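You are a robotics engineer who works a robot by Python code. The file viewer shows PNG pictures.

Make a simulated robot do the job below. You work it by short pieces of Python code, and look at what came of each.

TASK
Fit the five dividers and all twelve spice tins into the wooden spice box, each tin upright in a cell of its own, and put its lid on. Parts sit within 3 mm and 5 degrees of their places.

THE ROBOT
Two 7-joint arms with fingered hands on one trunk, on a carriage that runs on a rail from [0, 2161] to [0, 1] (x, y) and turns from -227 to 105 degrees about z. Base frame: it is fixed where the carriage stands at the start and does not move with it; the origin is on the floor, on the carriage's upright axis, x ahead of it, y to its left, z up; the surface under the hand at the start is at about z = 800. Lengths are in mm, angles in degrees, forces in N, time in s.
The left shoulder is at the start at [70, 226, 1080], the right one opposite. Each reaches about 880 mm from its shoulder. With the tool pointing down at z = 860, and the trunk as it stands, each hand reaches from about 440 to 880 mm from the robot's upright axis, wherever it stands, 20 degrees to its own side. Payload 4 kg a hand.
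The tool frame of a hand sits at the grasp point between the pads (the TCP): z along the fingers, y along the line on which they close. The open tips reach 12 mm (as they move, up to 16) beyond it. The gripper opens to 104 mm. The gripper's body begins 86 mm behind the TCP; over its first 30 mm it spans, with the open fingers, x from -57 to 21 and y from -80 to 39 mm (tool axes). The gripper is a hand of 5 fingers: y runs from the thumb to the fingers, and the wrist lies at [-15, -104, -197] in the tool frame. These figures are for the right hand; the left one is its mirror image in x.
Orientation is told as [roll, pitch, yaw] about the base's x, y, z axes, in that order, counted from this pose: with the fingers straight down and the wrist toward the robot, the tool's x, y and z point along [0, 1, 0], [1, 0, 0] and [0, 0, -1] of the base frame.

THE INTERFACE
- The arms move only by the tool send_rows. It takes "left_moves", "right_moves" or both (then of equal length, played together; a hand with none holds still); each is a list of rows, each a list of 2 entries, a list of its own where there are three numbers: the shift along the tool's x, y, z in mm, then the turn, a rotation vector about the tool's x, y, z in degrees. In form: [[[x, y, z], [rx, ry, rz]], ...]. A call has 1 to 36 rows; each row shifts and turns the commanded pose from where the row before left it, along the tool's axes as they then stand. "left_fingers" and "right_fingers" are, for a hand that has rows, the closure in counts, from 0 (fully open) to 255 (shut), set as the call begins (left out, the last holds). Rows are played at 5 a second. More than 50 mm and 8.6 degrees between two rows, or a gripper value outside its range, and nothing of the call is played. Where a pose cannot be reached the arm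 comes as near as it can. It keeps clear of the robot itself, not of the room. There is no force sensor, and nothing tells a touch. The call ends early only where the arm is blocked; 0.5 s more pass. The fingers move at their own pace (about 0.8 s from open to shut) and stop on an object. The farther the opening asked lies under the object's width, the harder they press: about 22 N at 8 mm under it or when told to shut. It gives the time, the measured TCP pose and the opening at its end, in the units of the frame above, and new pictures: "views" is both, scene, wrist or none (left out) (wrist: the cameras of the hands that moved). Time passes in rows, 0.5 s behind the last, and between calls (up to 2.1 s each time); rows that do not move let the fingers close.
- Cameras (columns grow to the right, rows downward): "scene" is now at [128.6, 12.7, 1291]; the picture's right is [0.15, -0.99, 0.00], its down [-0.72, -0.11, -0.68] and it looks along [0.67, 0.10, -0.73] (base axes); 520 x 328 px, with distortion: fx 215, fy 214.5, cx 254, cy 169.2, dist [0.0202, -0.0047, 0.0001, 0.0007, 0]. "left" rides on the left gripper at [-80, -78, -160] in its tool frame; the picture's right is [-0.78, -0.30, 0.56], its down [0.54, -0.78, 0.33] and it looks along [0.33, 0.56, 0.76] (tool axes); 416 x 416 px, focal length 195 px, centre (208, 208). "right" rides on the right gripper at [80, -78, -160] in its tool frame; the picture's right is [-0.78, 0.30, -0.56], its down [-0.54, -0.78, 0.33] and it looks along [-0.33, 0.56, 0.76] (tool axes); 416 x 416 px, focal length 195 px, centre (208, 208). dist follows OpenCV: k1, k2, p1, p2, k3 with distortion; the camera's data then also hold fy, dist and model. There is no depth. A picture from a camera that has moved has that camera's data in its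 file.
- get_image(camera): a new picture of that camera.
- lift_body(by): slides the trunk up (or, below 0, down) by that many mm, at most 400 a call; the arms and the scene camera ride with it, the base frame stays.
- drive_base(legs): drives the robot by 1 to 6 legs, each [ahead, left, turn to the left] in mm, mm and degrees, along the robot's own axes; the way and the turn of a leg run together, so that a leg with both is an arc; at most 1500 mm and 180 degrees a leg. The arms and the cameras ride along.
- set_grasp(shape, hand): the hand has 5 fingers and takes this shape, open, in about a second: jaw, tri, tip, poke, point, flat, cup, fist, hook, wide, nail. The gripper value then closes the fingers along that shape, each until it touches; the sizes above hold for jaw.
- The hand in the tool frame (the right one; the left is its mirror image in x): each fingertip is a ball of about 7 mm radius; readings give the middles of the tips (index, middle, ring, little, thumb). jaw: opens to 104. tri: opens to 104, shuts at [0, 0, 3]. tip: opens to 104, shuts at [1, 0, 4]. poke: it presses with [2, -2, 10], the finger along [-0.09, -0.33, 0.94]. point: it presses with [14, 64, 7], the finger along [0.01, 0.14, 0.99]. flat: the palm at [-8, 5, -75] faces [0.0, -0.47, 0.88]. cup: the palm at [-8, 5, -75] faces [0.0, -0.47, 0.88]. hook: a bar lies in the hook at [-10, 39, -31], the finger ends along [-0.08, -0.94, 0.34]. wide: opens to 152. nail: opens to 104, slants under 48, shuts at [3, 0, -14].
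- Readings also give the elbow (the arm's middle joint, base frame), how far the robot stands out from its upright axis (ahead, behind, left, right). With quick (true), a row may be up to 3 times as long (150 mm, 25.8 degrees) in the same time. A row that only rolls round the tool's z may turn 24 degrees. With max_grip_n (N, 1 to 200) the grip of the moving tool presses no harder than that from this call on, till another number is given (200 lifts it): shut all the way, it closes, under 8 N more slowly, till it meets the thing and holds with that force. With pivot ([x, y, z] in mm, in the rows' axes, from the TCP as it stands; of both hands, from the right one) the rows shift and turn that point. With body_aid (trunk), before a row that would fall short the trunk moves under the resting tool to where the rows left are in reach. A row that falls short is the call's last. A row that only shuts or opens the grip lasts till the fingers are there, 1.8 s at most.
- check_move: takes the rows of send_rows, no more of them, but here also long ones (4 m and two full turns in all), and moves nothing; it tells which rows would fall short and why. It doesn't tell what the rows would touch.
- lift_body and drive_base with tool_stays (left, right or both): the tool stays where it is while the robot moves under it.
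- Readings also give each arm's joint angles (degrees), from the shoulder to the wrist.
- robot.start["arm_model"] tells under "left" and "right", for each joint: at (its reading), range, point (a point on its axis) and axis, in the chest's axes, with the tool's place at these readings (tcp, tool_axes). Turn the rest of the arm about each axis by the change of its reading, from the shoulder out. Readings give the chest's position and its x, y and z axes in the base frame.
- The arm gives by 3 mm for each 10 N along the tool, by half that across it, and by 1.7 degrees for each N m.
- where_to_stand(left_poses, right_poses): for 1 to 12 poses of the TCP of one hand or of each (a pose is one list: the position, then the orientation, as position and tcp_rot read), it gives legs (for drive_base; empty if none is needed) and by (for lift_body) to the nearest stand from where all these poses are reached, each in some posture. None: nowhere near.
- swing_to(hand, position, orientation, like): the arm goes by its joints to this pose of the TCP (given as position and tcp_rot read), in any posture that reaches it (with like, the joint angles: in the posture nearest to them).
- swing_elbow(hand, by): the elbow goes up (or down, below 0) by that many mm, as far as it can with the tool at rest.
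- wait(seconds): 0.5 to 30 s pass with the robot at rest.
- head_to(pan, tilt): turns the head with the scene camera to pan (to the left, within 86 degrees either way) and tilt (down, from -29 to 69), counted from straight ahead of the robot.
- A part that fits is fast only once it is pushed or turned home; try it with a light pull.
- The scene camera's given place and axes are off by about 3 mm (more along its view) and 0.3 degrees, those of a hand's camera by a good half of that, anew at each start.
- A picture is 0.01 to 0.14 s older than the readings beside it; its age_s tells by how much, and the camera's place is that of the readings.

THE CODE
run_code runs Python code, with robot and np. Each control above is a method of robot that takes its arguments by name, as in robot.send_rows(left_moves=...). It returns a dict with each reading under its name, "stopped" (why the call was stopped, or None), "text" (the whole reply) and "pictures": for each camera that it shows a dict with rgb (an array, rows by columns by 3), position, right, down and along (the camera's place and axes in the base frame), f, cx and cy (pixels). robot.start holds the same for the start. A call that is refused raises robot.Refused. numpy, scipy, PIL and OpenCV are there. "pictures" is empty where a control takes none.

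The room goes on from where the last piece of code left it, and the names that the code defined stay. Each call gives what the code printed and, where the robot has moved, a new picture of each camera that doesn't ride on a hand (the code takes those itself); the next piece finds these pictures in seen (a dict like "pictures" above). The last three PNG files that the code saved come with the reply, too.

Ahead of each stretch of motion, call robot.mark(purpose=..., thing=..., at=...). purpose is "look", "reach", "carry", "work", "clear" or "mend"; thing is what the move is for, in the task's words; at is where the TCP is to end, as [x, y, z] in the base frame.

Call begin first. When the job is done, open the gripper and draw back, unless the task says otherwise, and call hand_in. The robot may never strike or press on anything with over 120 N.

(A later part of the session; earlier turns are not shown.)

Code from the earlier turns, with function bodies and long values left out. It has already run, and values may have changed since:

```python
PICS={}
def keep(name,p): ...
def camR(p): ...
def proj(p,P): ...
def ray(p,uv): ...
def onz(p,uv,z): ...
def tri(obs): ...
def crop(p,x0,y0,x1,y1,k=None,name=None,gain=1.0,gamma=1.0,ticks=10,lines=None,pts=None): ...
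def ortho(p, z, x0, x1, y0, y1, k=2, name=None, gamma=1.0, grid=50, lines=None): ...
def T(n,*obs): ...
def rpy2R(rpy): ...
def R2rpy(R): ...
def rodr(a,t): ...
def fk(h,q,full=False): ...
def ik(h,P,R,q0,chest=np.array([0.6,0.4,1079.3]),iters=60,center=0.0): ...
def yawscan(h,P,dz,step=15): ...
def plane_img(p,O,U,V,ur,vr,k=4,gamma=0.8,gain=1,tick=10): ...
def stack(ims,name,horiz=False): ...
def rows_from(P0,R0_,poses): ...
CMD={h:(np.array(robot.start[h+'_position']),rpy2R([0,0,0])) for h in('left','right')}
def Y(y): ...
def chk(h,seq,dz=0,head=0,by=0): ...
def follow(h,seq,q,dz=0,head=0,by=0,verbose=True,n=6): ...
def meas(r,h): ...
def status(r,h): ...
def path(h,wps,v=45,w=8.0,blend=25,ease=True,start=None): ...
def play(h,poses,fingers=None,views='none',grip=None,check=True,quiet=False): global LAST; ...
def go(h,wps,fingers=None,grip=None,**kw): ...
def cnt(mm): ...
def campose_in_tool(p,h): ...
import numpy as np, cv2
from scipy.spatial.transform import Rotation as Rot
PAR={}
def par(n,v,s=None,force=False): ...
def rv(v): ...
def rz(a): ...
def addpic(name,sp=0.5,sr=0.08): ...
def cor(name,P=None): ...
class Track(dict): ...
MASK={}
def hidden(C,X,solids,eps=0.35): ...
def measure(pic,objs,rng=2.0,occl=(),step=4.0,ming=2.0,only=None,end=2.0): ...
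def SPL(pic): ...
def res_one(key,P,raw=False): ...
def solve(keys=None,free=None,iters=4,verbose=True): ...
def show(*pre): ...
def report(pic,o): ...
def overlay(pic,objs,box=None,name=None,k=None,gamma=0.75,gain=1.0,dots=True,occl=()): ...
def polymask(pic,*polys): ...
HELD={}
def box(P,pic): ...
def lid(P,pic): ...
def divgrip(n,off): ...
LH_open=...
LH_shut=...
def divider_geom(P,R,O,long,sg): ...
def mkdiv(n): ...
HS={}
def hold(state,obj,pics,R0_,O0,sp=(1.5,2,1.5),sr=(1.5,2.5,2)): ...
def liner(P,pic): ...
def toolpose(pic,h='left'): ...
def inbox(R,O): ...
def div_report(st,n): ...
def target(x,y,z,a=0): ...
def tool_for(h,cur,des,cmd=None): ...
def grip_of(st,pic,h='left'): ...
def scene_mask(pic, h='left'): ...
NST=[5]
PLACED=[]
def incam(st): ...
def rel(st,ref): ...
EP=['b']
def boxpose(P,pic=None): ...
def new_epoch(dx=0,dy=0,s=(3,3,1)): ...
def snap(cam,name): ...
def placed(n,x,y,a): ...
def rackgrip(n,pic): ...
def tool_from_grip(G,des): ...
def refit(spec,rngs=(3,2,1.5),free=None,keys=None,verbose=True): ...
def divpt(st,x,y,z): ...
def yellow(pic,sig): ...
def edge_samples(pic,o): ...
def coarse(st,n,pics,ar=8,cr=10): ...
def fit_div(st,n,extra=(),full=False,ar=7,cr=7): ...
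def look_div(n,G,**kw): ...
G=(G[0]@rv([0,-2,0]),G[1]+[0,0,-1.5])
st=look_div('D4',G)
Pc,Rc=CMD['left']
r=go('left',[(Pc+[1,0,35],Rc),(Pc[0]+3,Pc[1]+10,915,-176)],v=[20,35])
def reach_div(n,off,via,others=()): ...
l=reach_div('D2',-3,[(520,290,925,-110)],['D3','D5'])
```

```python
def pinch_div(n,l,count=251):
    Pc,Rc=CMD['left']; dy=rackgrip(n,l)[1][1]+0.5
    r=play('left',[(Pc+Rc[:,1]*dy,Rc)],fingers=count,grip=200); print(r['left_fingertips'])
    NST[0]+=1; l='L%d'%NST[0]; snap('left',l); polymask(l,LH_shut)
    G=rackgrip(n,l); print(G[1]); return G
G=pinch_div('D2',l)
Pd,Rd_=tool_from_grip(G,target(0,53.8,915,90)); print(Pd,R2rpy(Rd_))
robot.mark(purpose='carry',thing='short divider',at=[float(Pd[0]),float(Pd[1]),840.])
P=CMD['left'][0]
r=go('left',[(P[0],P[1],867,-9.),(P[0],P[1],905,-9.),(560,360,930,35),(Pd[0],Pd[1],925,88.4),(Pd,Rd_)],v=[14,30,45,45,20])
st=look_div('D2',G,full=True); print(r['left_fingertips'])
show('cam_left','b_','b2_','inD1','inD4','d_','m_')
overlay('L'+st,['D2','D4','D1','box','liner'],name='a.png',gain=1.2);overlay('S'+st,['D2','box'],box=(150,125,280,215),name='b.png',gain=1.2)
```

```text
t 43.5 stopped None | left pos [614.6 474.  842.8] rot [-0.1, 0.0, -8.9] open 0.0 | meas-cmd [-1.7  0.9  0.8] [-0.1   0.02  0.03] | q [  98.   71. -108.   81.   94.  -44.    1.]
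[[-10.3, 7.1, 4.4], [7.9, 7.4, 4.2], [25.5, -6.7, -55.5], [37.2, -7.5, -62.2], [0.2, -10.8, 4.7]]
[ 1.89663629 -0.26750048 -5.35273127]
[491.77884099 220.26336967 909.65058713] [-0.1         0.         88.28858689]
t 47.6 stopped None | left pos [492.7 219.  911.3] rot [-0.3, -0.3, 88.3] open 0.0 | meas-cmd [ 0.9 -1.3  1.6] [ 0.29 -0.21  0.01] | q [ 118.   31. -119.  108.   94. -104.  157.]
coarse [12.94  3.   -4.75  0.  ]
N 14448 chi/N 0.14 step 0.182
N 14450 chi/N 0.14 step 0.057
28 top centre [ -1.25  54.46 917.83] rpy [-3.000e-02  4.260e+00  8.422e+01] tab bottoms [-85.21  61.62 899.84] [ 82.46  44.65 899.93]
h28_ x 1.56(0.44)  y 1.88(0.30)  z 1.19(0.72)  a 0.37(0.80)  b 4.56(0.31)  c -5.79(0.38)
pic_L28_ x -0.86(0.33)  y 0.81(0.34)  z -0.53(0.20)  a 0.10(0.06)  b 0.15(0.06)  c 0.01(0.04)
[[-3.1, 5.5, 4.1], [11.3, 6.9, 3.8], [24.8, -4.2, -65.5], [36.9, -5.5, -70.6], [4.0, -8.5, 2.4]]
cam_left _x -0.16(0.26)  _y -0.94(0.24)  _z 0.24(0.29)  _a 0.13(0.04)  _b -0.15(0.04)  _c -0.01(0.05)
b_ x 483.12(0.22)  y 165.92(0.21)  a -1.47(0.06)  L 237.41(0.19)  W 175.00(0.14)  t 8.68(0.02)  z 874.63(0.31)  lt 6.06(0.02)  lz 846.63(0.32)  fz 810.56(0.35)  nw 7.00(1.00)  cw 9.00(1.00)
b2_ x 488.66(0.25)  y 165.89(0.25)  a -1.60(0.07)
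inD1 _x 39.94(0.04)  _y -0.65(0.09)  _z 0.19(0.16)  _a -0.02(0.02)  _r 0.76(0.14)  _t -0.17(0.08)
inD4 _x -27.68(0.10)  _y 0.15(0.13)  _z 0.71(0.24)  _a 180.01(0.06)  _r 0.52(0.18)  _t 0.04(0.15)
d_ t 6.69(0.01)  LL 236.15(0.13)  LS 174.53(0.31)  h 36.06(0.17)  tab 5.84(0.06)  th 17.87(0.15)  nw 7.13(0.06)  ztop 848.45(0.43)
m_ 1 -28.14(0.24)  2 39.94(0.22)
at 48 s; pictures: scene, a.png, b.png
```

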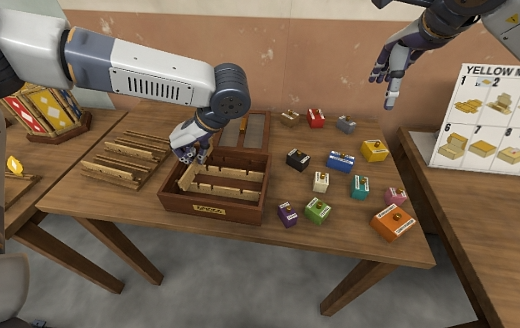

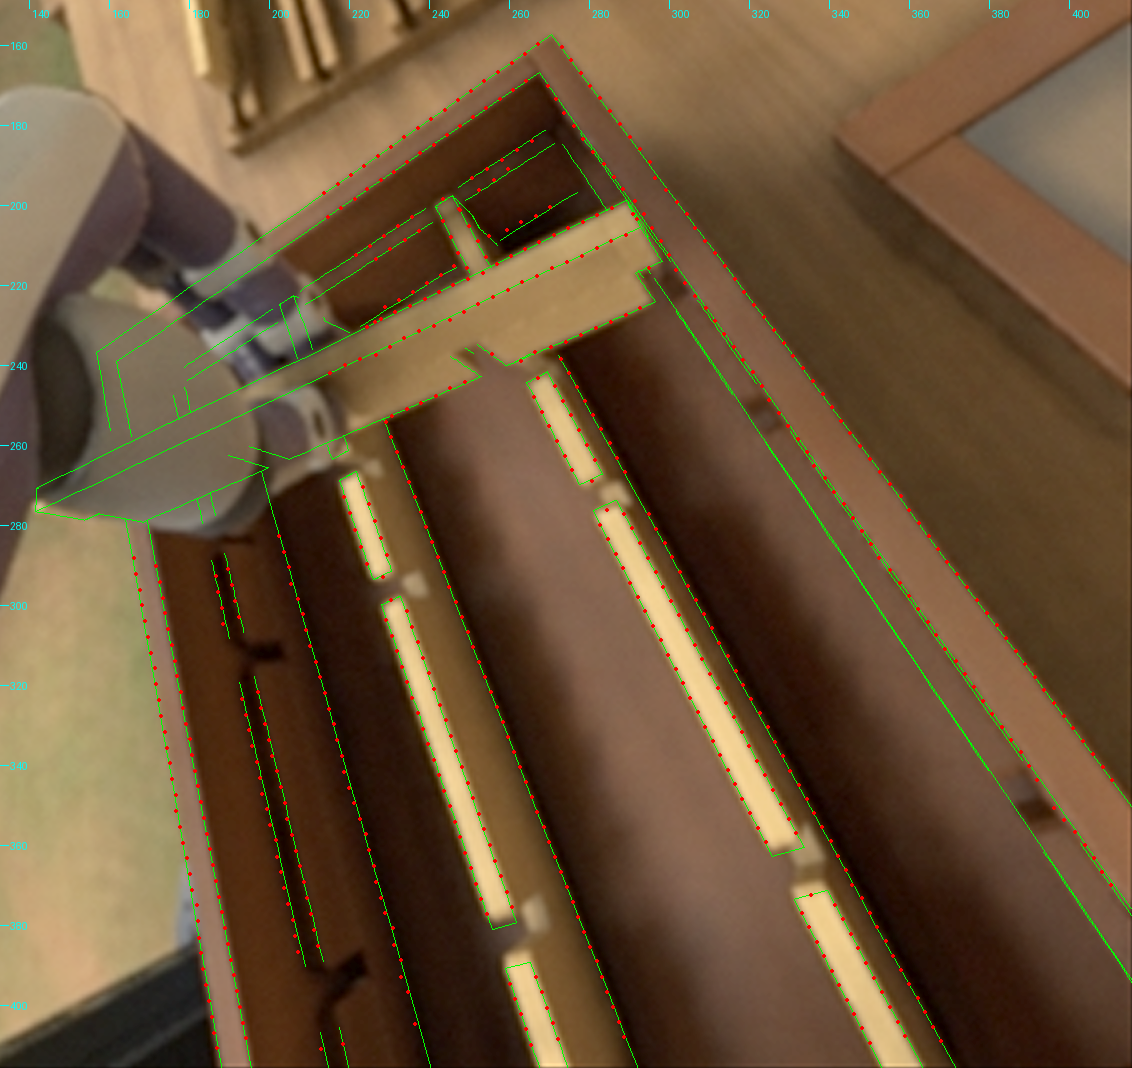

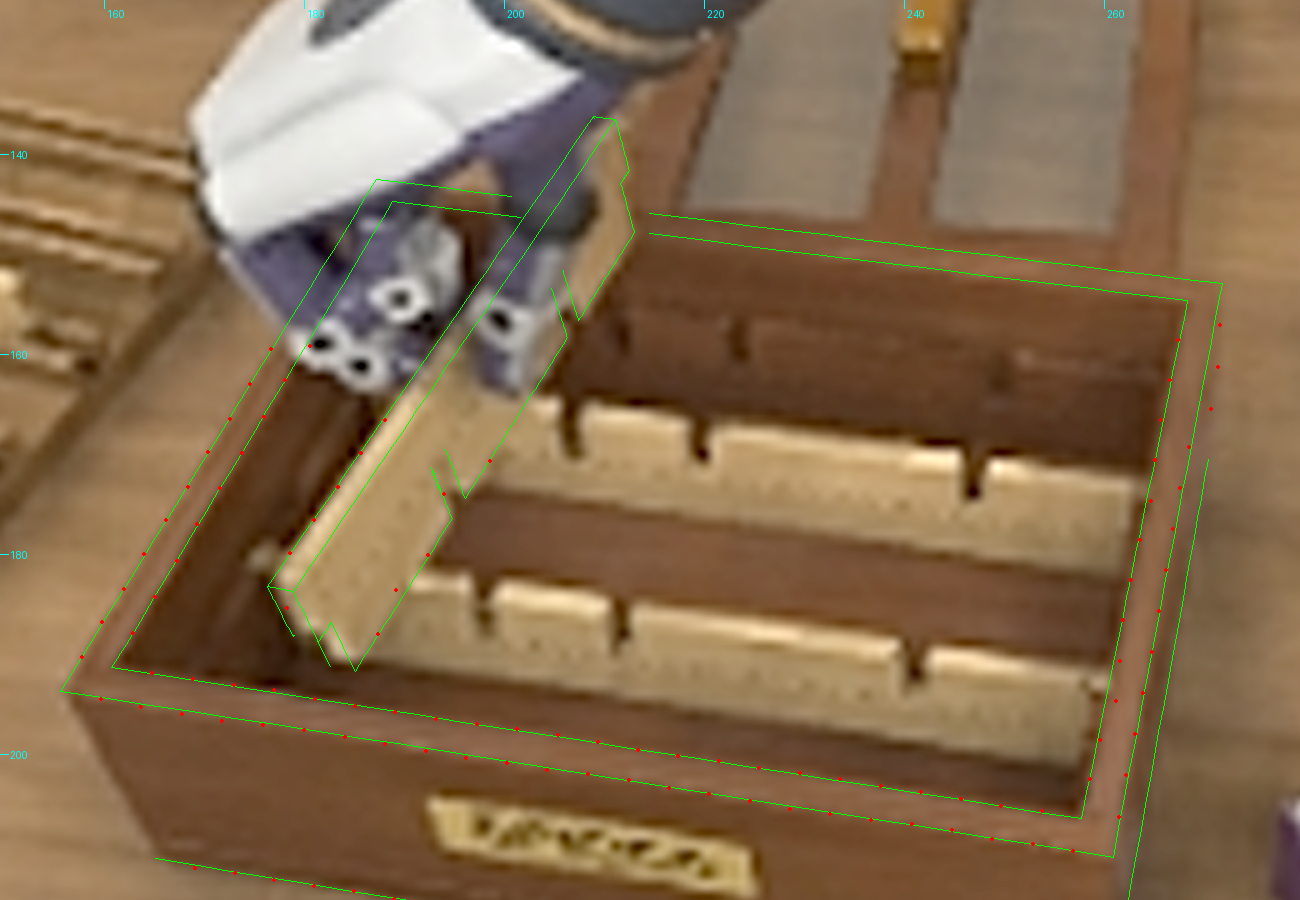

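```python
def scene_mask(pic,h='left'):
    q=cor(pic); Pt,Rt=toolpose(pic,h); rd=PICS[pic]['read']; sx=1 if h=='right' else -1
    m=np.zeros(q['rgb'].shape[:2],np.uint8); T=lambda x,y,z:Pt+Rt@np.array([sx*x,y,z])
    ft=np.array(rd[h+'_fingertips'])*[sx,1,1]
    caps=[(T(*ft[4]),T(0,ft[4][1]-12,-20),8),(T(0,ft[4][1]-12,-20),T(0,-36,-52),10),(T(0,-36,-52),T(0,-30,-90),17),(T(*ft[0]),T(8,ft[0][1]+20,-25),9),(T(*ft[1]),T(-10,ft[1][1]+26,-22),9),(T(8,ft[0][1]+20,-25),T(10,28,-70),10),(T(-10,ft[1][1]+26,-22),T(-10,28,-70),10),(T(-28,20,-40),T(-28,20,-75),13),(T(-44,15,-48),T(-44,15,-80),13),
      (T(-12,5,-90),T(-15,-104,-197),38),(T(80,-78,-160),T(0,-85,-165),18),(T(-15,-104,-197),np.array(rd[h+'_elbow']),52)]
    for A,B,r in caps:
        for X in np.linspace(A,B,25):
            z=(X-q['position'])@q['along']
            if z<60: continue
            u,v=proj(q,X)
            if abs(u)<2000 and abs(v)<2000: cv2.circle(m,(int(round(u)),int(round(v))),int(r*q['f']/z*1.05+1.5),1,-1)
    MASK[pic]=m>0
scene_mask('S'+st); fit_div(st,'D2',ar=1,cr=0.75)
G=grip_of(st,'L'+st)
tp=tool_for('left',HS[st](PAR),target(0,53.8,898,90)); print(tp[0],R2rpy(tp[1]))
r=go('left',[tp],v=12,w=3)
st=look_div('D2',G); print(r['left_fingertips'],rel(st,'28'))
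overlay('L'+st,['D2','D4','D1','box','liner'],name='a.png',gain=1.2);overlay('S'+st,['D2','box'],box=(150,125,280,215),name='b.png',gain=1.2)
```

```text
coarse [15.52  1.    0.    0.  ]
28 top centre [ -1.23  54.51 917.72] rpy [-0.17  4.25 84.15] tab bottoms [-85.14  61.75 899.53] [ 82.51  44.6  900.02]
h28_ x 1.61(0.35)  y 1.86(0.12)  z 1.08(0.63)  a 0.23(0.75)  b 4.57(0.27)  c -5.86(0.35)
pic_L28_ x -0.86(0.18)  y 0.81(0.25)  z -0.53(0.14)  a 0.10(0.05)  b 0.15(0.05)  c 0.02(0.03)
[492.98354458 220.40487514 889.95730296] [-0.35809989 -4.24943236 94.14487361]
t 48.7 stopped None | left pos [492.1 219.6 890.5] rot [-0.2, -4.4, 94.3] open 0.0 | meas-cmd [-0.9 -0.8  0.5] [0.14 0.17 0.17] | q [ 115.   27. -122.  105.   95. -106.  163.]
coarse [14.9   1.    1.25  0.  ]
29 top centre [-3.0000e-01  5.3590e+01  8.9818e+02] rpy [ 1.4   0.27 90.75] tab bottoms [-84.97  52.4  882.23] [ 83.49  54.6  878.13]
h29_ x -0.65(0.38)  y -1.59(0.12)  z 1.18(0.63)  a 1.05(0.71)  b 0.09(0.29)  c 0.58(0.35)
pic_L29_ x 0.35(0.15)  y -0.52(0.24)  z -0.71(0.15)  a -0.05(0.05)  b -0.02(0.05)  c -0.01(0.03)
[[-3.1, 5.5, 4.1], [11.3, 6.9, 3.8], [24.8, -4.2, -65.5], [36.9, -5.5, -70.6], [4.0, -8.5, 2.4]] (array([-0.33, -0.05,  0.82]), array([1.17, 0.09, 0.58]))
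at 49 s; pictures: scene, a.png, b.png
```

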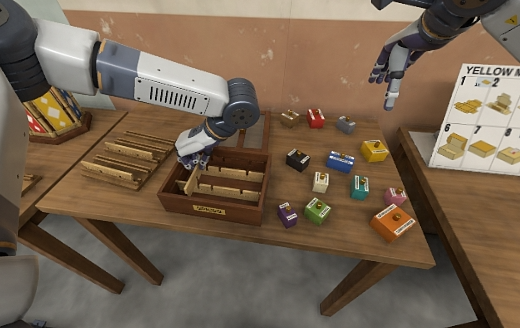

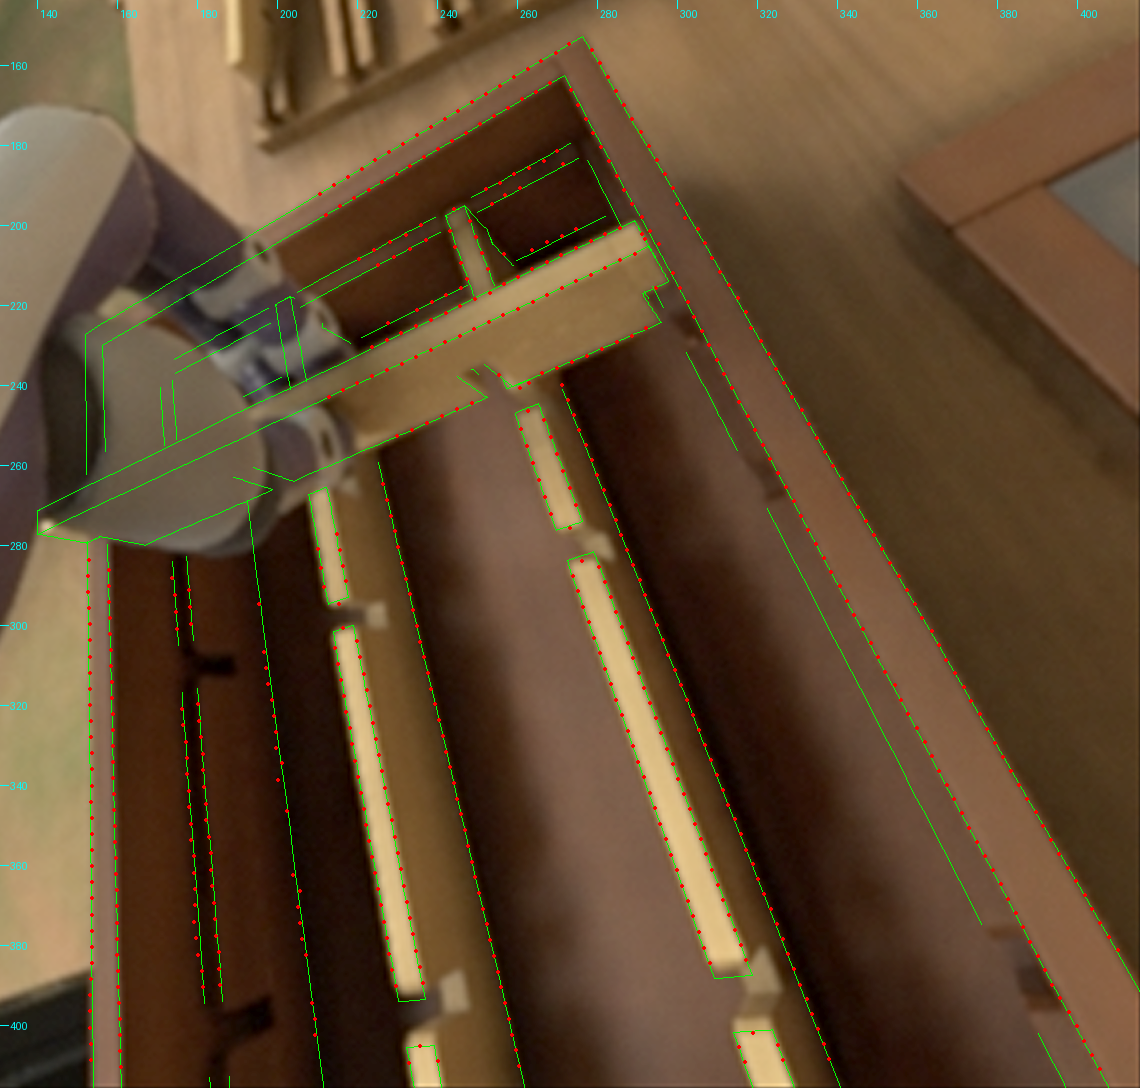

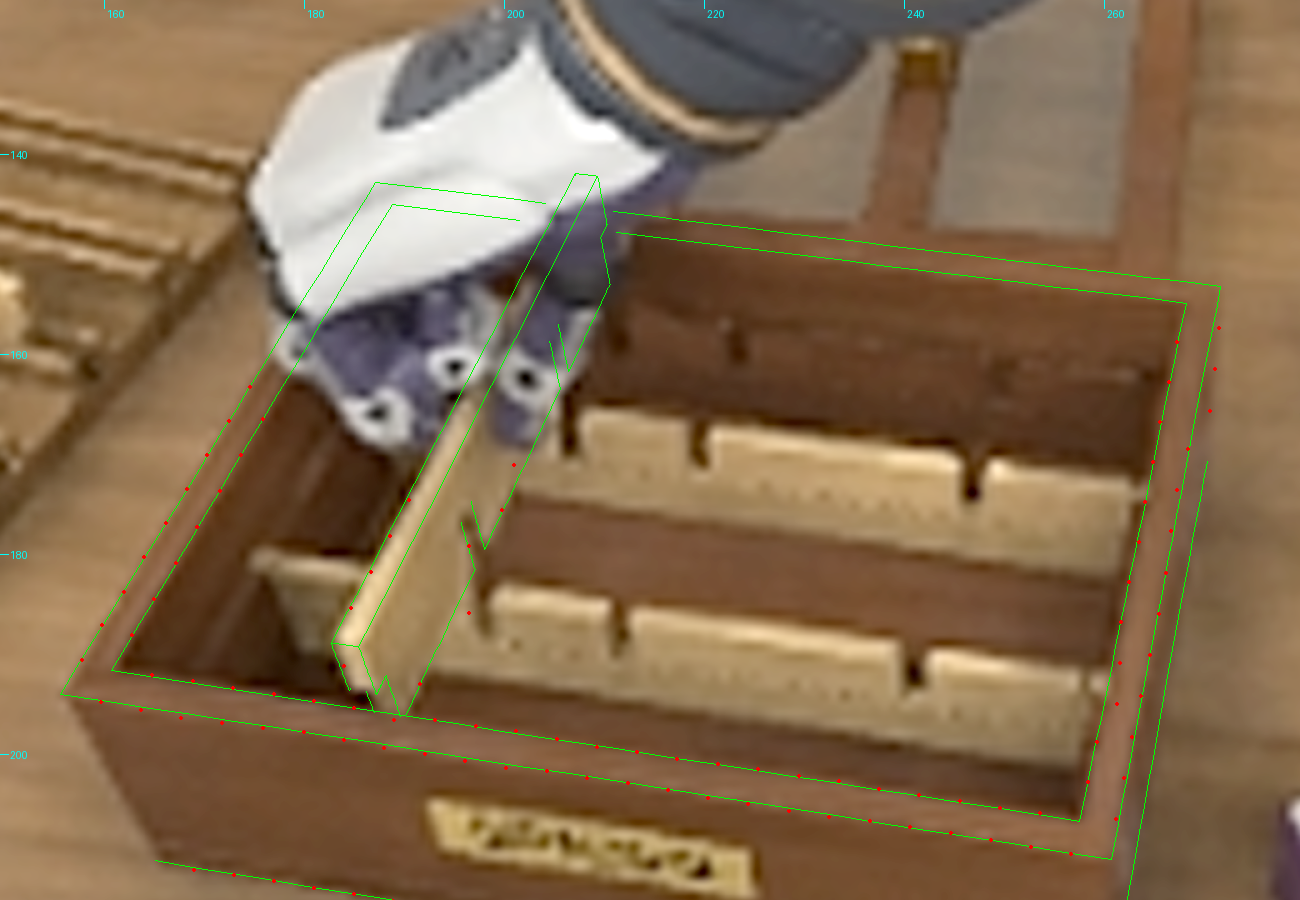

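```python
G=grip_of(st,'L'+st); cur=HS[st](PAR); cur=(cur[0]@rv([-0.6,0,-0.3]),cur[1])
T_=lambda z:tool_for('left',cur,target(0.1,53.7,z,90))
r=play('left',path('left',[T_(896),T_(888),T_(871)],v=[3,4.5,6],ease=False))
st=look_div('D2',G); print(r['left_fingertips'],rel(st,'28'))
overlay('L'+st,['D2','D4','D1','box','liner'],box=(130,150,350,330),name='a.png',gain=1.2);overlay('S'+st,['D2','box'],box=(150,125,280,215),name='b.png',gain=1.2)
```

```text
t 50.1 stopped None | left pos [494.5 221.4 865.1] rot [-1.1, -4.5, 93.8] open 0.0 | meas-cmd [1.  0.9 2.3] [0.05 0.08 0.05] | q [ 112.   27. -123.  105.   92. -104.  165.]
coarse [13.13  4.    2.    0.  ]
30 top centre [1.1000e-01 5.4870e+01 8.7144e+02] rpy [-3.370e+00 -2.000e-02  8.775e+01] tab bottoms [-82.89  58.14 848.51] [ 85.22  51.53 858.43]
h30_ x -0.58(0.51)  y 1.81(0.17)  z -1.31(0.83)  a -3.88(0.87)  b -0.04(0.33)  c -2.43(0.43)
pic_L30_ x 0.54(0.13)  y -1.05(0.23)  z -0.40(0.16)  a -0.03(0.05)  b 0.01(0.05)  c 0.03(0.03)
[[-3.1, 5.5, 4.1], [11.3, 6.9, 3.8], [24.8, -4.2, -65.5], [36.9, -5.5, -70.6], [4.8, -8.2, 2.8]] (array([-0.01,  0.45,  0.12]), array([-2.55, -0.05, -1.83]))
at 50 s; pictures: scene, a.png, b.png
```

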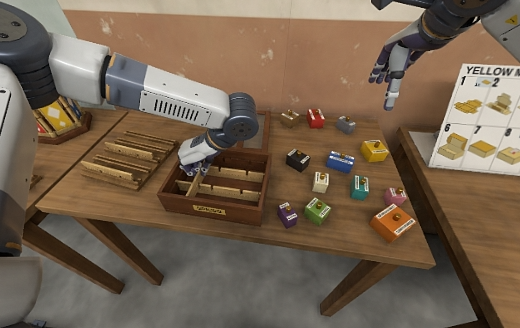

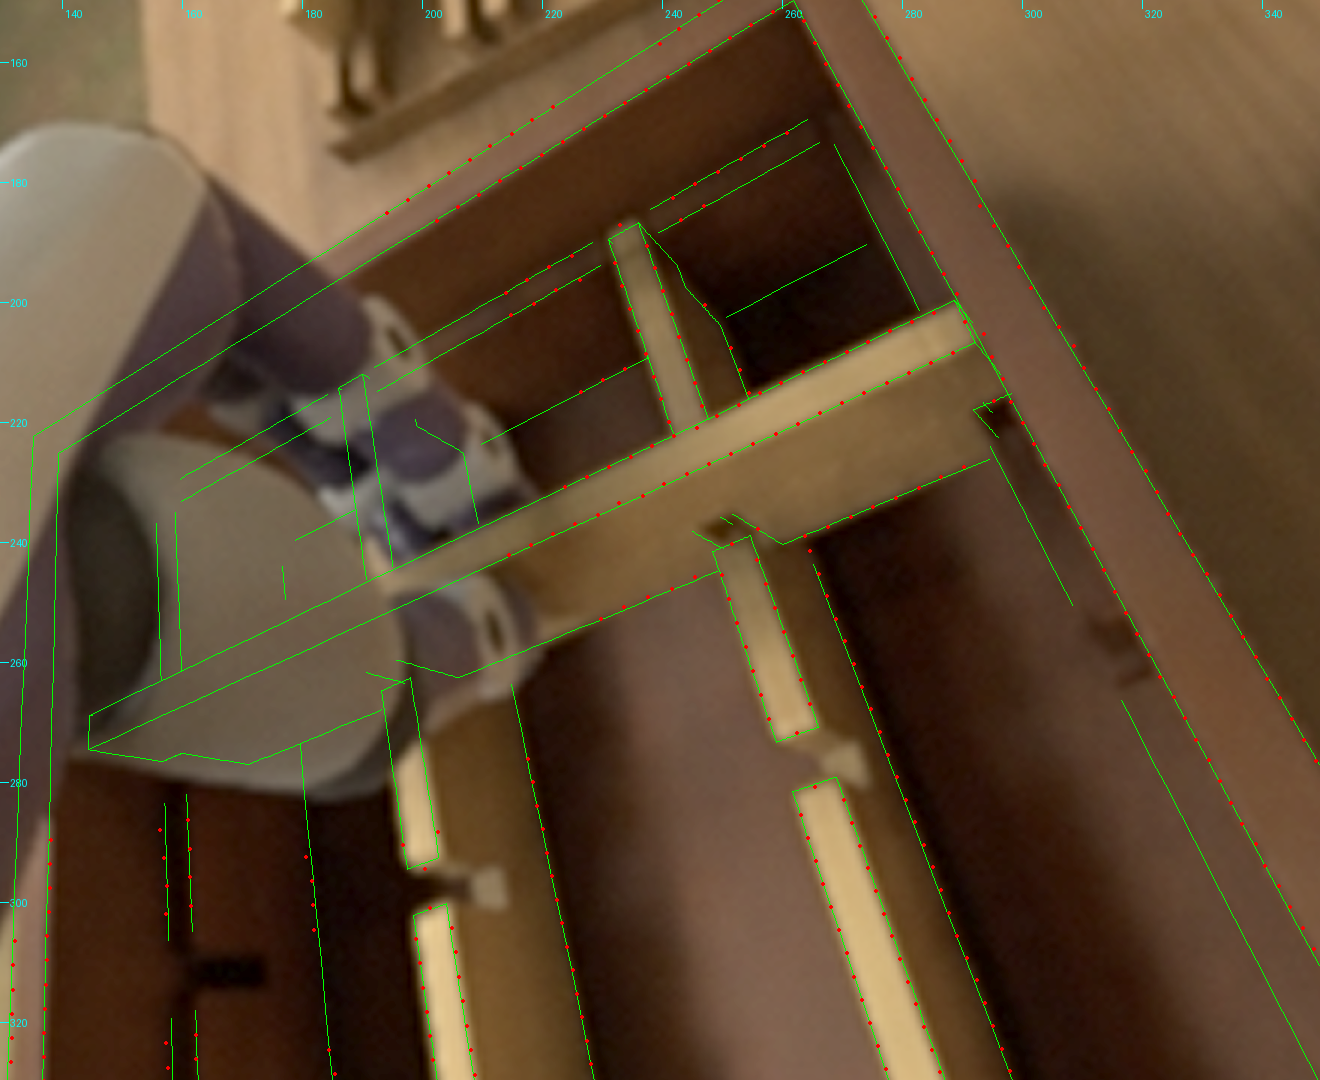

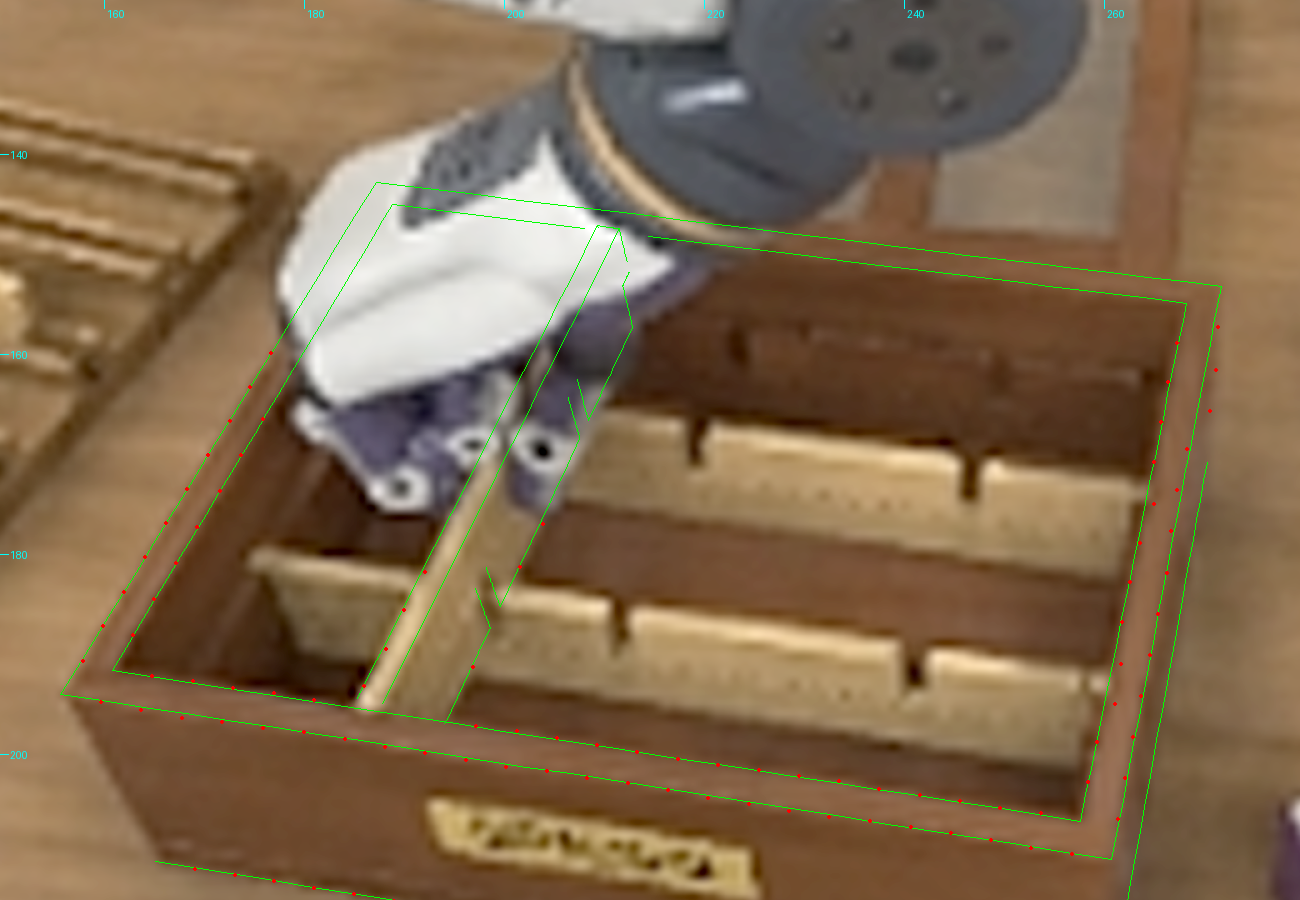

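```python
def avg_grip(*sts):
    Gs=[]
    for s_ in sts:
        q=cor('L'+s_); R,O=HS[s_](PAR); C=camR(q); Gs.append((C@R,C@(O-q['position'])))
    return Rot.from_matrix(np.array([g[0] for g in Gs])).mean().as_matrix(),np.mean([g[1] for g in Gs],0)
def refit_cam(st,n,Gc,sp=(0.7,0.5,0.5),sr=(0.5,1.0,0.6)):
    l='L'+st;s='S'+st;q=cor(l);C=camR(q)
    hold(st,n,[l,s],C.T@Gc[0],q['position']+C.T@Gc[1],sp=sp,sr=sr)
    fr=lambda k:k.startswith('h'+st+'_')
    for rng in (2,1.3):
        measure(l,[n],rng=rng,occl=['box']+PLACED,ming=1.0); measure(s,[n],rng=min(rng,1.2),occl=['box']+PLACED)
        solve(keys=[(l,n),(s,n)],free=fr,verbose=False)
    div_report(st,n); show('h'+st+'_'); report(l,n); report(s,n)
Gc=avg_grip('28','29')
refit_cam(st,'D2',Gc)
stack([overlay('L'+st,['D2','D4','D1','box'],box=(180,180,320,290),k=6,gain=1.5),crop(PICS['L'+st],180,180,320,290,k=6,gain=1.5,gamma=0.7)],'a.png')
```

```text
30 top centre [6.6000e-01 5.4810e+01 8.7181e+02] rpy [-0.25  0.47 89.28] tab bottoms [-83.52  55.71 853.45] [ 84.99  53.61 854.17]
h30_ x 0.10(0.27)  y -0.09(0.26)  z 0.07(0.44)  a -0.01(0.44)  b 0.33(0.23)  c -0.58(0.24)
L30 D2 top0+1:0.02/18 top0-1:0.01/21 bot0-1:-0.09/9 vb0-1:0.02/1 bot1-1:0.53/5 tb-1-1:-0.19/1
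S30 D2 top0+1:-0.31/4 bot2-1:0.03/2
at 50 s; pictures: a.png
```

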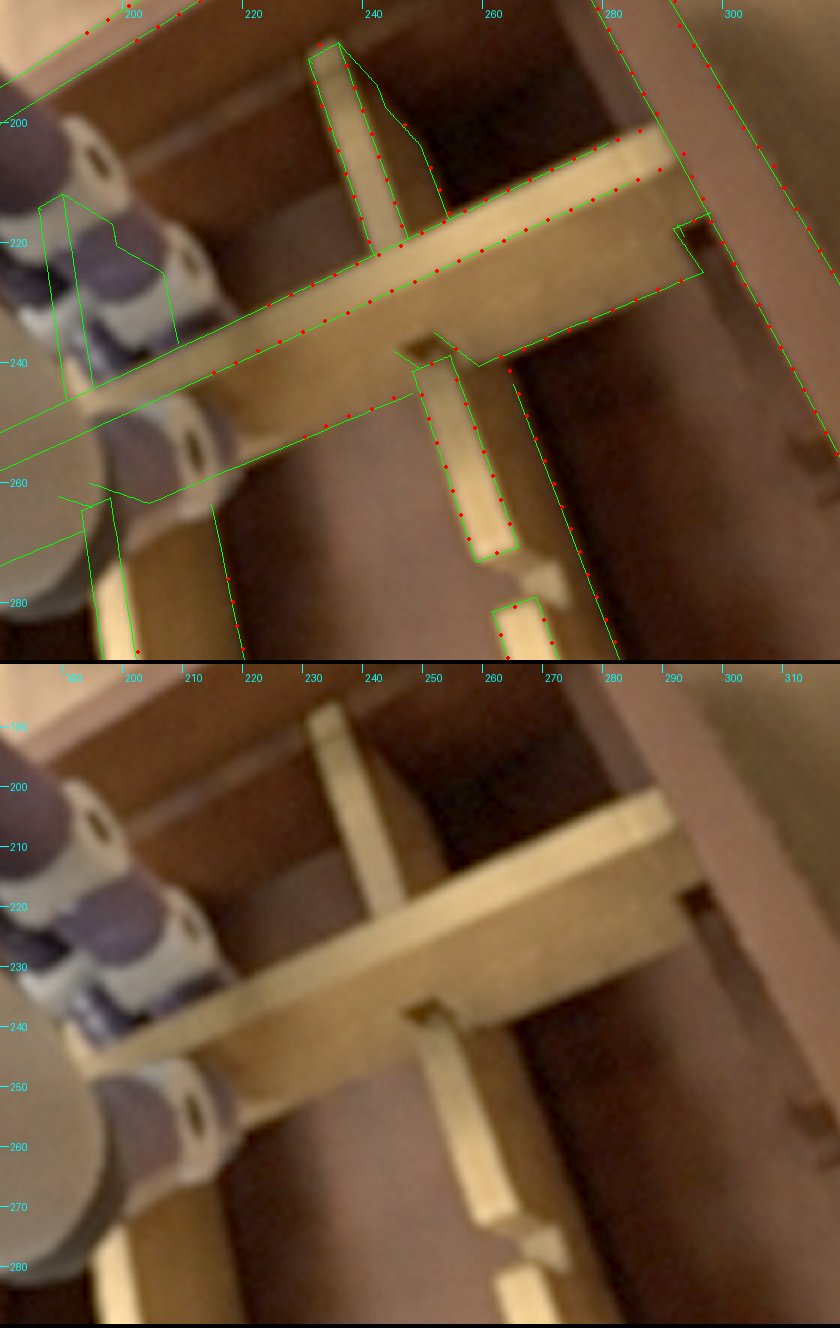

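```python
def look2(n,Gc,sp=(0.8,0.6,0.8),sr=(0.7,1.0,0.8)):
    NST[0]+=1; st=str(NST[0]); l='L'+st; s='S'+st
    assert l not in PICS
    snap('left',l); snap('scene',s); polymask(l,LH_shut); scene_mask(s)
    for o in PLACED:
        for p in (l,s): HELD[(p,o)]=HS['in'+o]
    q=cor(l);C=camR(q); hold(st,n,[l,s],C.T@Gc[0],q['position']+C.T@Gc[1])
    spec={l:['box','liner']+PLACED+['~'+n],s:['box','~'+n]}
    keys=[(p,o) for p in spec for o in spec[p] if o[0]!='~']
    refit(spec,rngs=(2.5,1.3),free=lambda k:k.startswith(('pic_'+l+'_','pic_'+s+'_')),keys=keys,verbose=False)
    refit_cam(st,n,Gc,sp,sr); show('pic_'+l+'_')
    return st
cur=HS[st](PAR)
T_=lambda z:tool_for('left',cur,target(0.2,53.7,z,90))
r=play('left',[T_(871),T_(868),T_(865),T_(862.5),T_(860)])
st=look2('D2',avg_grip(st)); print(r['left_fingertips'])
stack([overlay('L'+st,['D2','D4','D1','box'],box=(180,180,320,290),k=6,gain=1.5),overlay('S'+st,['D2','box'],box=(160,150,240,210),k=8,gain=1.2)],'a.png')
```

```text
t 51.6 stopped None | left pos [492.7 219.7 856.8] rot [-1.2, -5.1, 94.5] open 0.0 | meas-cmd [-0.3  0.2  5.8] [ 0.18 -0.21  0.03] | q [ 111.   26. -123.  105.   92. -104.  166.]
31 top centre [-3.5000e-01  5.3100e+01  8.6451e+02] rpy [-0.83 -0.96 91.36] tab bottoms [-84.33  51.43 845.29] [ 84.14  55.38 847.74]
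h31_ x 0.06(0.38)  y 0.40(0.37)  z 0.06(0.64)  a -0.62(0.58)  b -0.77(0.28)  c 1.44(0.32)
L31 D2 top0+1:0.02/18 top0-1:-0.02/23 ea0:-1.16/1 bot0-1:0.06/9 vb0-1:0.14/1 bot1-1:0.76/2 tb-1-1:-0.08/1
S31 D2 top0+1:-0.22/3 bot2-1:-0.16/1
pic_L31_ x 1.17(0.12)  y 0.01(0.20)  z -1.29(0.14)  a 0.01(0.05)  b -0.08(0.05)  c 0.01(0.03)
[[-3.1, 5.5, 4.1], [11.0, 7.3, 3.0], [24.8, -4.2, -65.5], [36.9, -5.5, -70.6], [4.8, -8.2, 2.8]]
at 52 s; pictures: scene, a.png
```

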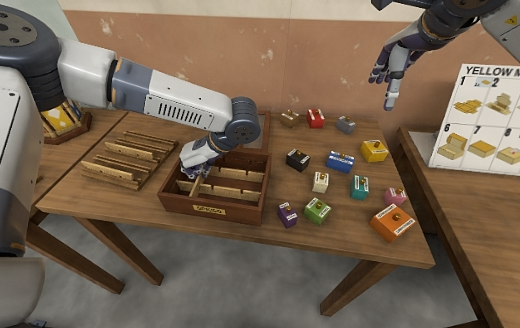

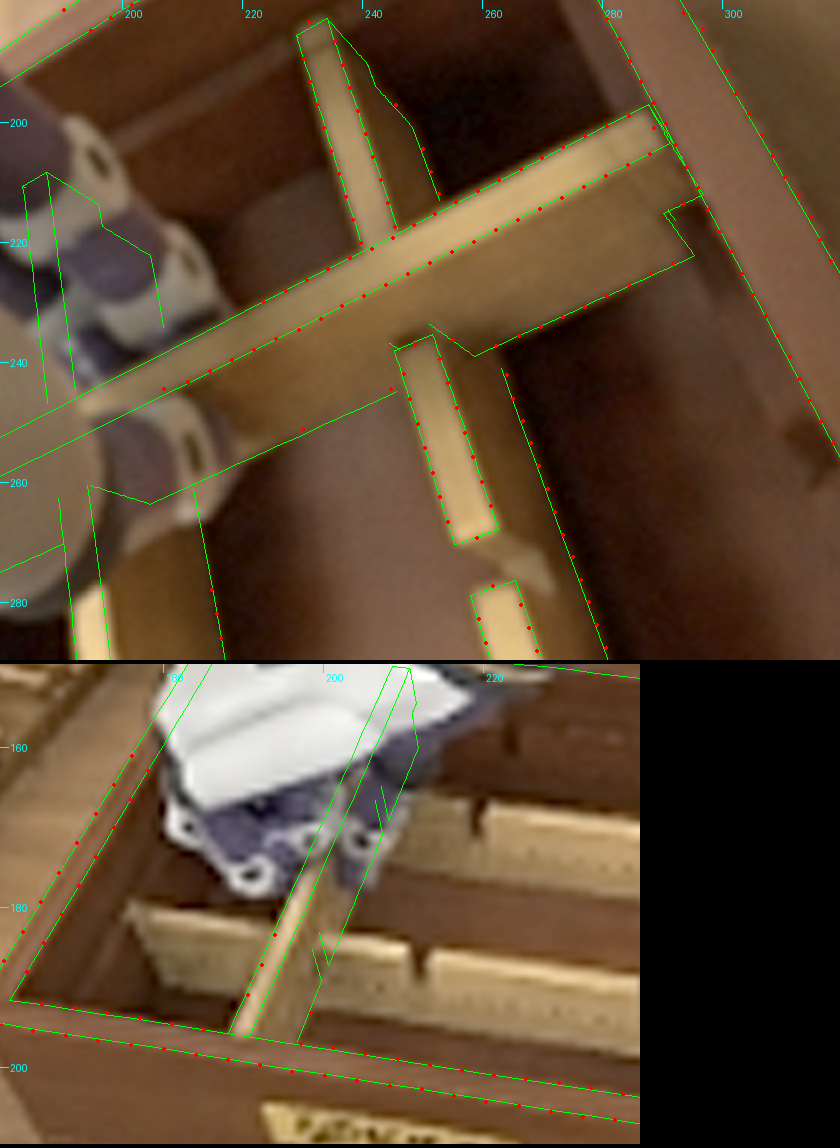

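```python
Pc,Rc=CMD['left']
R1=rz(-1.0)@Rc
r=play('left',[(Pc+[0,0,6.5],Rc),(Pc+[0.3,0.5,7.0],R1)])
st=look2('D2',avg_grip('30','31')); print(r['left_fingertips'])
stack([overlay('L'+st,['D2','D4','D1','box'],box=(180,180,320,290),k=6,gain=1.5),overlay('S'+st,['D2','box'],box=(160,150,240,210),k=8,gain=1.2)],'a.png')
```

```text
t 52.4 stopped None | left pos [492.3 219.2 860.6] rot [-1.0, -4.9, 93.5] open 0.0 | meas-cmd [-1.  -0.8  2.6] [-0.04 -0.02  0.04] | q [ 112.   26. -123.  105.   92. -104.  165.]
32 top centre [ -1.27  53.26 867.88] rpy [-5.000e-02 -8.500e-01  8.982e+01] tab bottoms [-85.52  53.79 849.81] [ 83.01  53.26 849.95]
h32_ x -0.21(0.38)  y 0.17(0.12)  z -0.12(0.67)  a 0.16(0.54)  b -0.32(0.26)  c 0.15(0.29)
L32 D2 top0+1:-0.01/18 top0-1:0.00/21 ea0:0.09/1 bot0-1:-0.02/9 bot1-1:0.52/5 tv-1+1:-0.14/1 tb-1-1:-0.06/1
S32 D2 top0+1:-0.22/3 bot2-1:-0.11/1
pic_L32_ x -0.32(0.13)  y 0.39(0.20)  z -1.06(0.16)  a -0.02(0.05)  b 0.03(0.05)  c -0.03(0.03)
[[-4.1, 6.3, 4.2], [10.0, 6.2, 4.6], [24.8, -4.2, -65.5], [36.9, -5.5, -70.6], [5.1, -9.0, 3.7]]
at 52 s; pictures: scene, a.png
```

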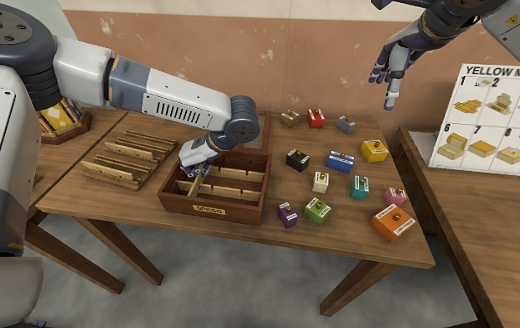

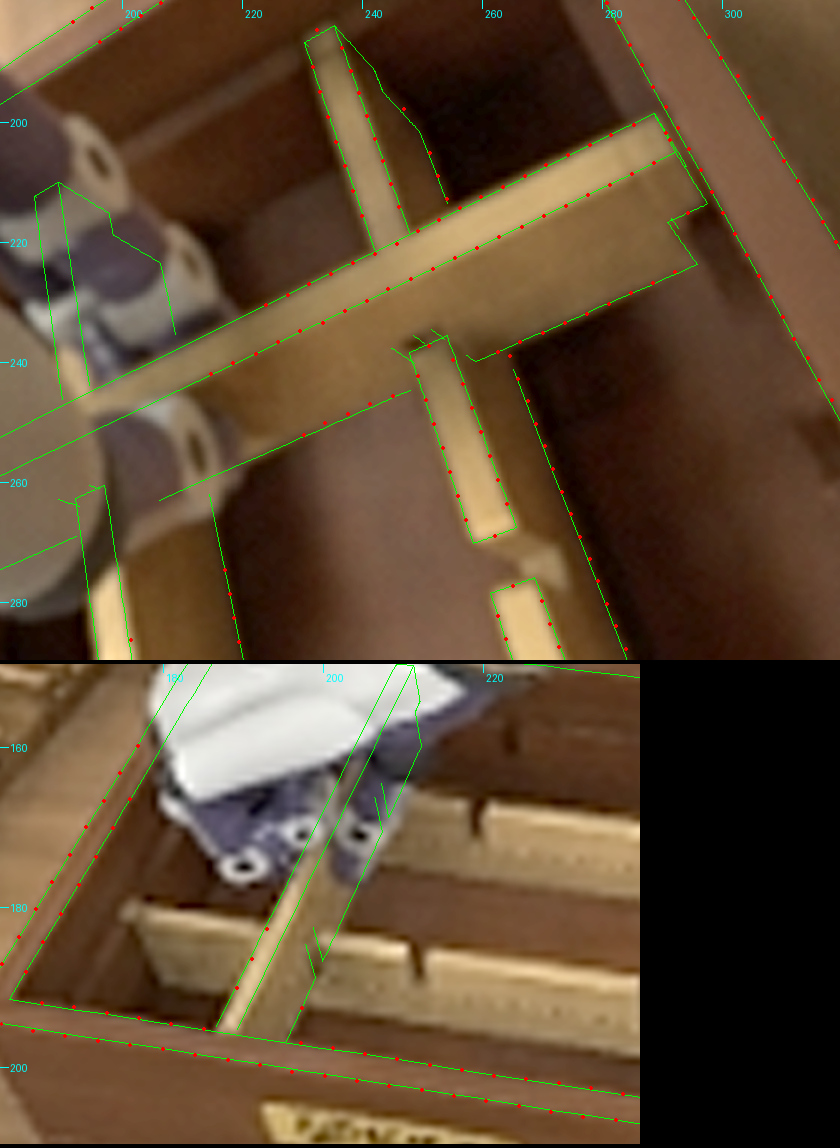

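```python
Pc,Rc=CMD['left']
d=np.array([1.3,0.2,0])
r=play('left',[(Pc+d,Rc),(Pc+d+[0,0,-2],Rc),(Pc+d+[0,0,-4.5],Rc),(Pc+d+[0,0,-7],Rc)])
st=look2('D2',avg_grip('32')); print(r['left_fingertips'])
stack([overlay('L'+st,['D2','D4','D1','box'],box=(180,180,320,290),k=6,gain=1.5),overlay('S'+st,['D2','box'],box=(160,150,240,210),k=8,gain=1.2)],'a.png')
```

```text
t 53.6 stopped None | left pos [494.8 218.4 851.2] rot [-0.8, -5.0, 93.6] open 0.0 | meas-cmd [ 0.2 -1.8  0.2] [0.05 0.18 0.16] | q [ 110.   26. -123.  105.   91. -103.  165.]
33 top centre [-5.3000e-01  5.3510e+01  8.5922e+02] rpy [ 0.12 -1.3  89.97] tab bottoms [-84.83  53.96 841.41] [ 83.7   53.89 841.05]
h33_ x -0.24(0.38)  y 0.60(0.19)  z -0.14(0.67)  a 0.17(0.58)  b -0.57(0.27)  c -0.01(0.31)
L33 D2 top0+1:-0.03/18 top0-1:-0.01/20 ea0:-0.02/1 bot0-1:0.00/9 vb0-1:-0.26/1 bot1-1:0.53/1 tv-1+1:-0.22/1
S33 D2 top0+1:-0.08/4 bot1-1:-0.03/1 bot2-1:0.01/1
pic_L33_ x 0.09(0.12)  y -0.80(0.21)  z -0.00(0.15)  a -0.02(0.05)  b -0.02(0.05)  c 0.12(0.03)
[[-4.1, 6.3, 4.2], [10.0, 6.2, 4.6], [24.8, -4.2, -65.5], [36.9, -5.5, -70.6], [5.1, -9.0, 3.7]]
at 54 s; pictures: scene, a.png
```

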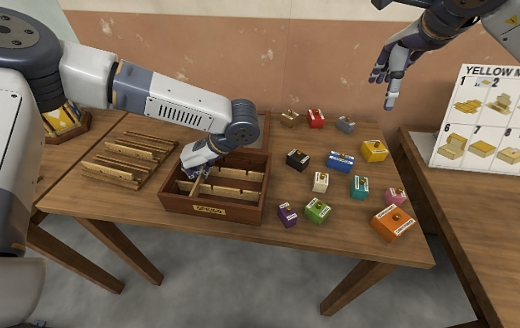

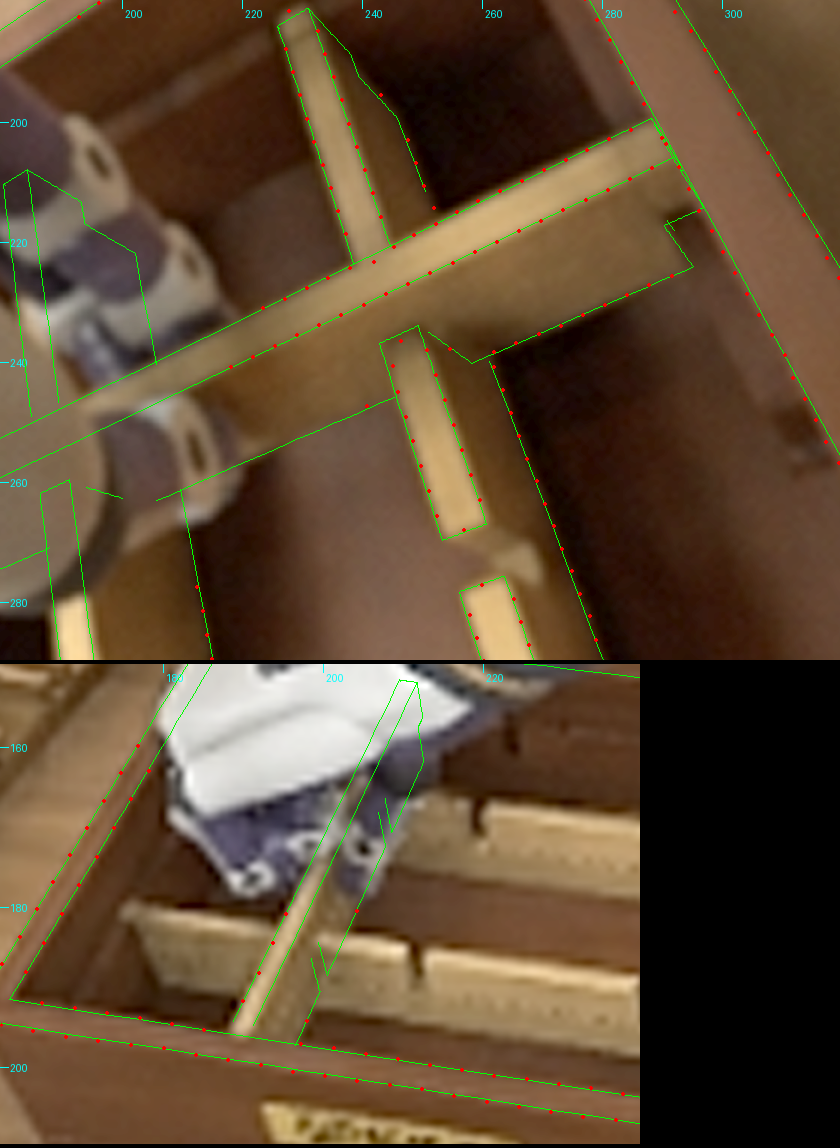

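```python
Pc,Rc=CMD['left']
r=play('left',[(Pc+[0,0.2,-4],Rc),(Pc+[0,0.3,-9],Rc),(Pc+[0,0.3,-12.5],Rc),(Pc+[0,0.3,-14.5],Rc)])
st=look2('D2',avg_grip('33')); print(r['left_fingertips'])
stack([overlay('L'+st,['D2','D4','D1','box'],box=(180,180,320,290),k=6,gain=1.5),crop(PICS['L'+st],180,180,320,290,k=6,gain=1.5,gamma=0.7)],'a.png')
```

```text
t 54.7 stopped None | left pos [493.4 219.1 840. ] rot [-1.2, -5.0, 93.6] open 0.0 | meas-cmd [-1.2 -1.4  3.5] [ 0.07 -0.21  0.13] | q [ 110.   26. -125.  104.   91. -102.  166.]
34 top centre [-8.4000e-01  5.3560e+01  8.4681e+02] rpy [-0.14 -1.5  90.1 ] tab bottoms [-85.06  53.9  828.61] [ 83.47  54.17 829.02]
h34_ x 0.34(0.37)  y -0.06(0.22)  z 0.30(0.68)  a -0.11(0.59)  b -0.06(0.28)  c 0.11(0.33)
L34 D2 top0+1:0.03/18 top0-1:-0.01/22 ea0:0.09/1 bot0-1:-0.00/9 bot1-1:0.31/3 tv-1+1:-0.24/1
S34 D2 top0+1:-0.36/3
pic_L34_ x 1.45(0.11)  y -0.19(0.24)  z -0.08(0.16)  a -0.00(0.05)  b 0.00(0.05)  c 0.05(0.03)
[[-4.6, 6.5, 4.7], [10.0, 6.2, 4.6], [24.8, -4.2, -65.5], [36.9, -5.5, -70.6], [4.9, -7.7, 2.1]]
at 55 s; pictures: scene, a.png
```

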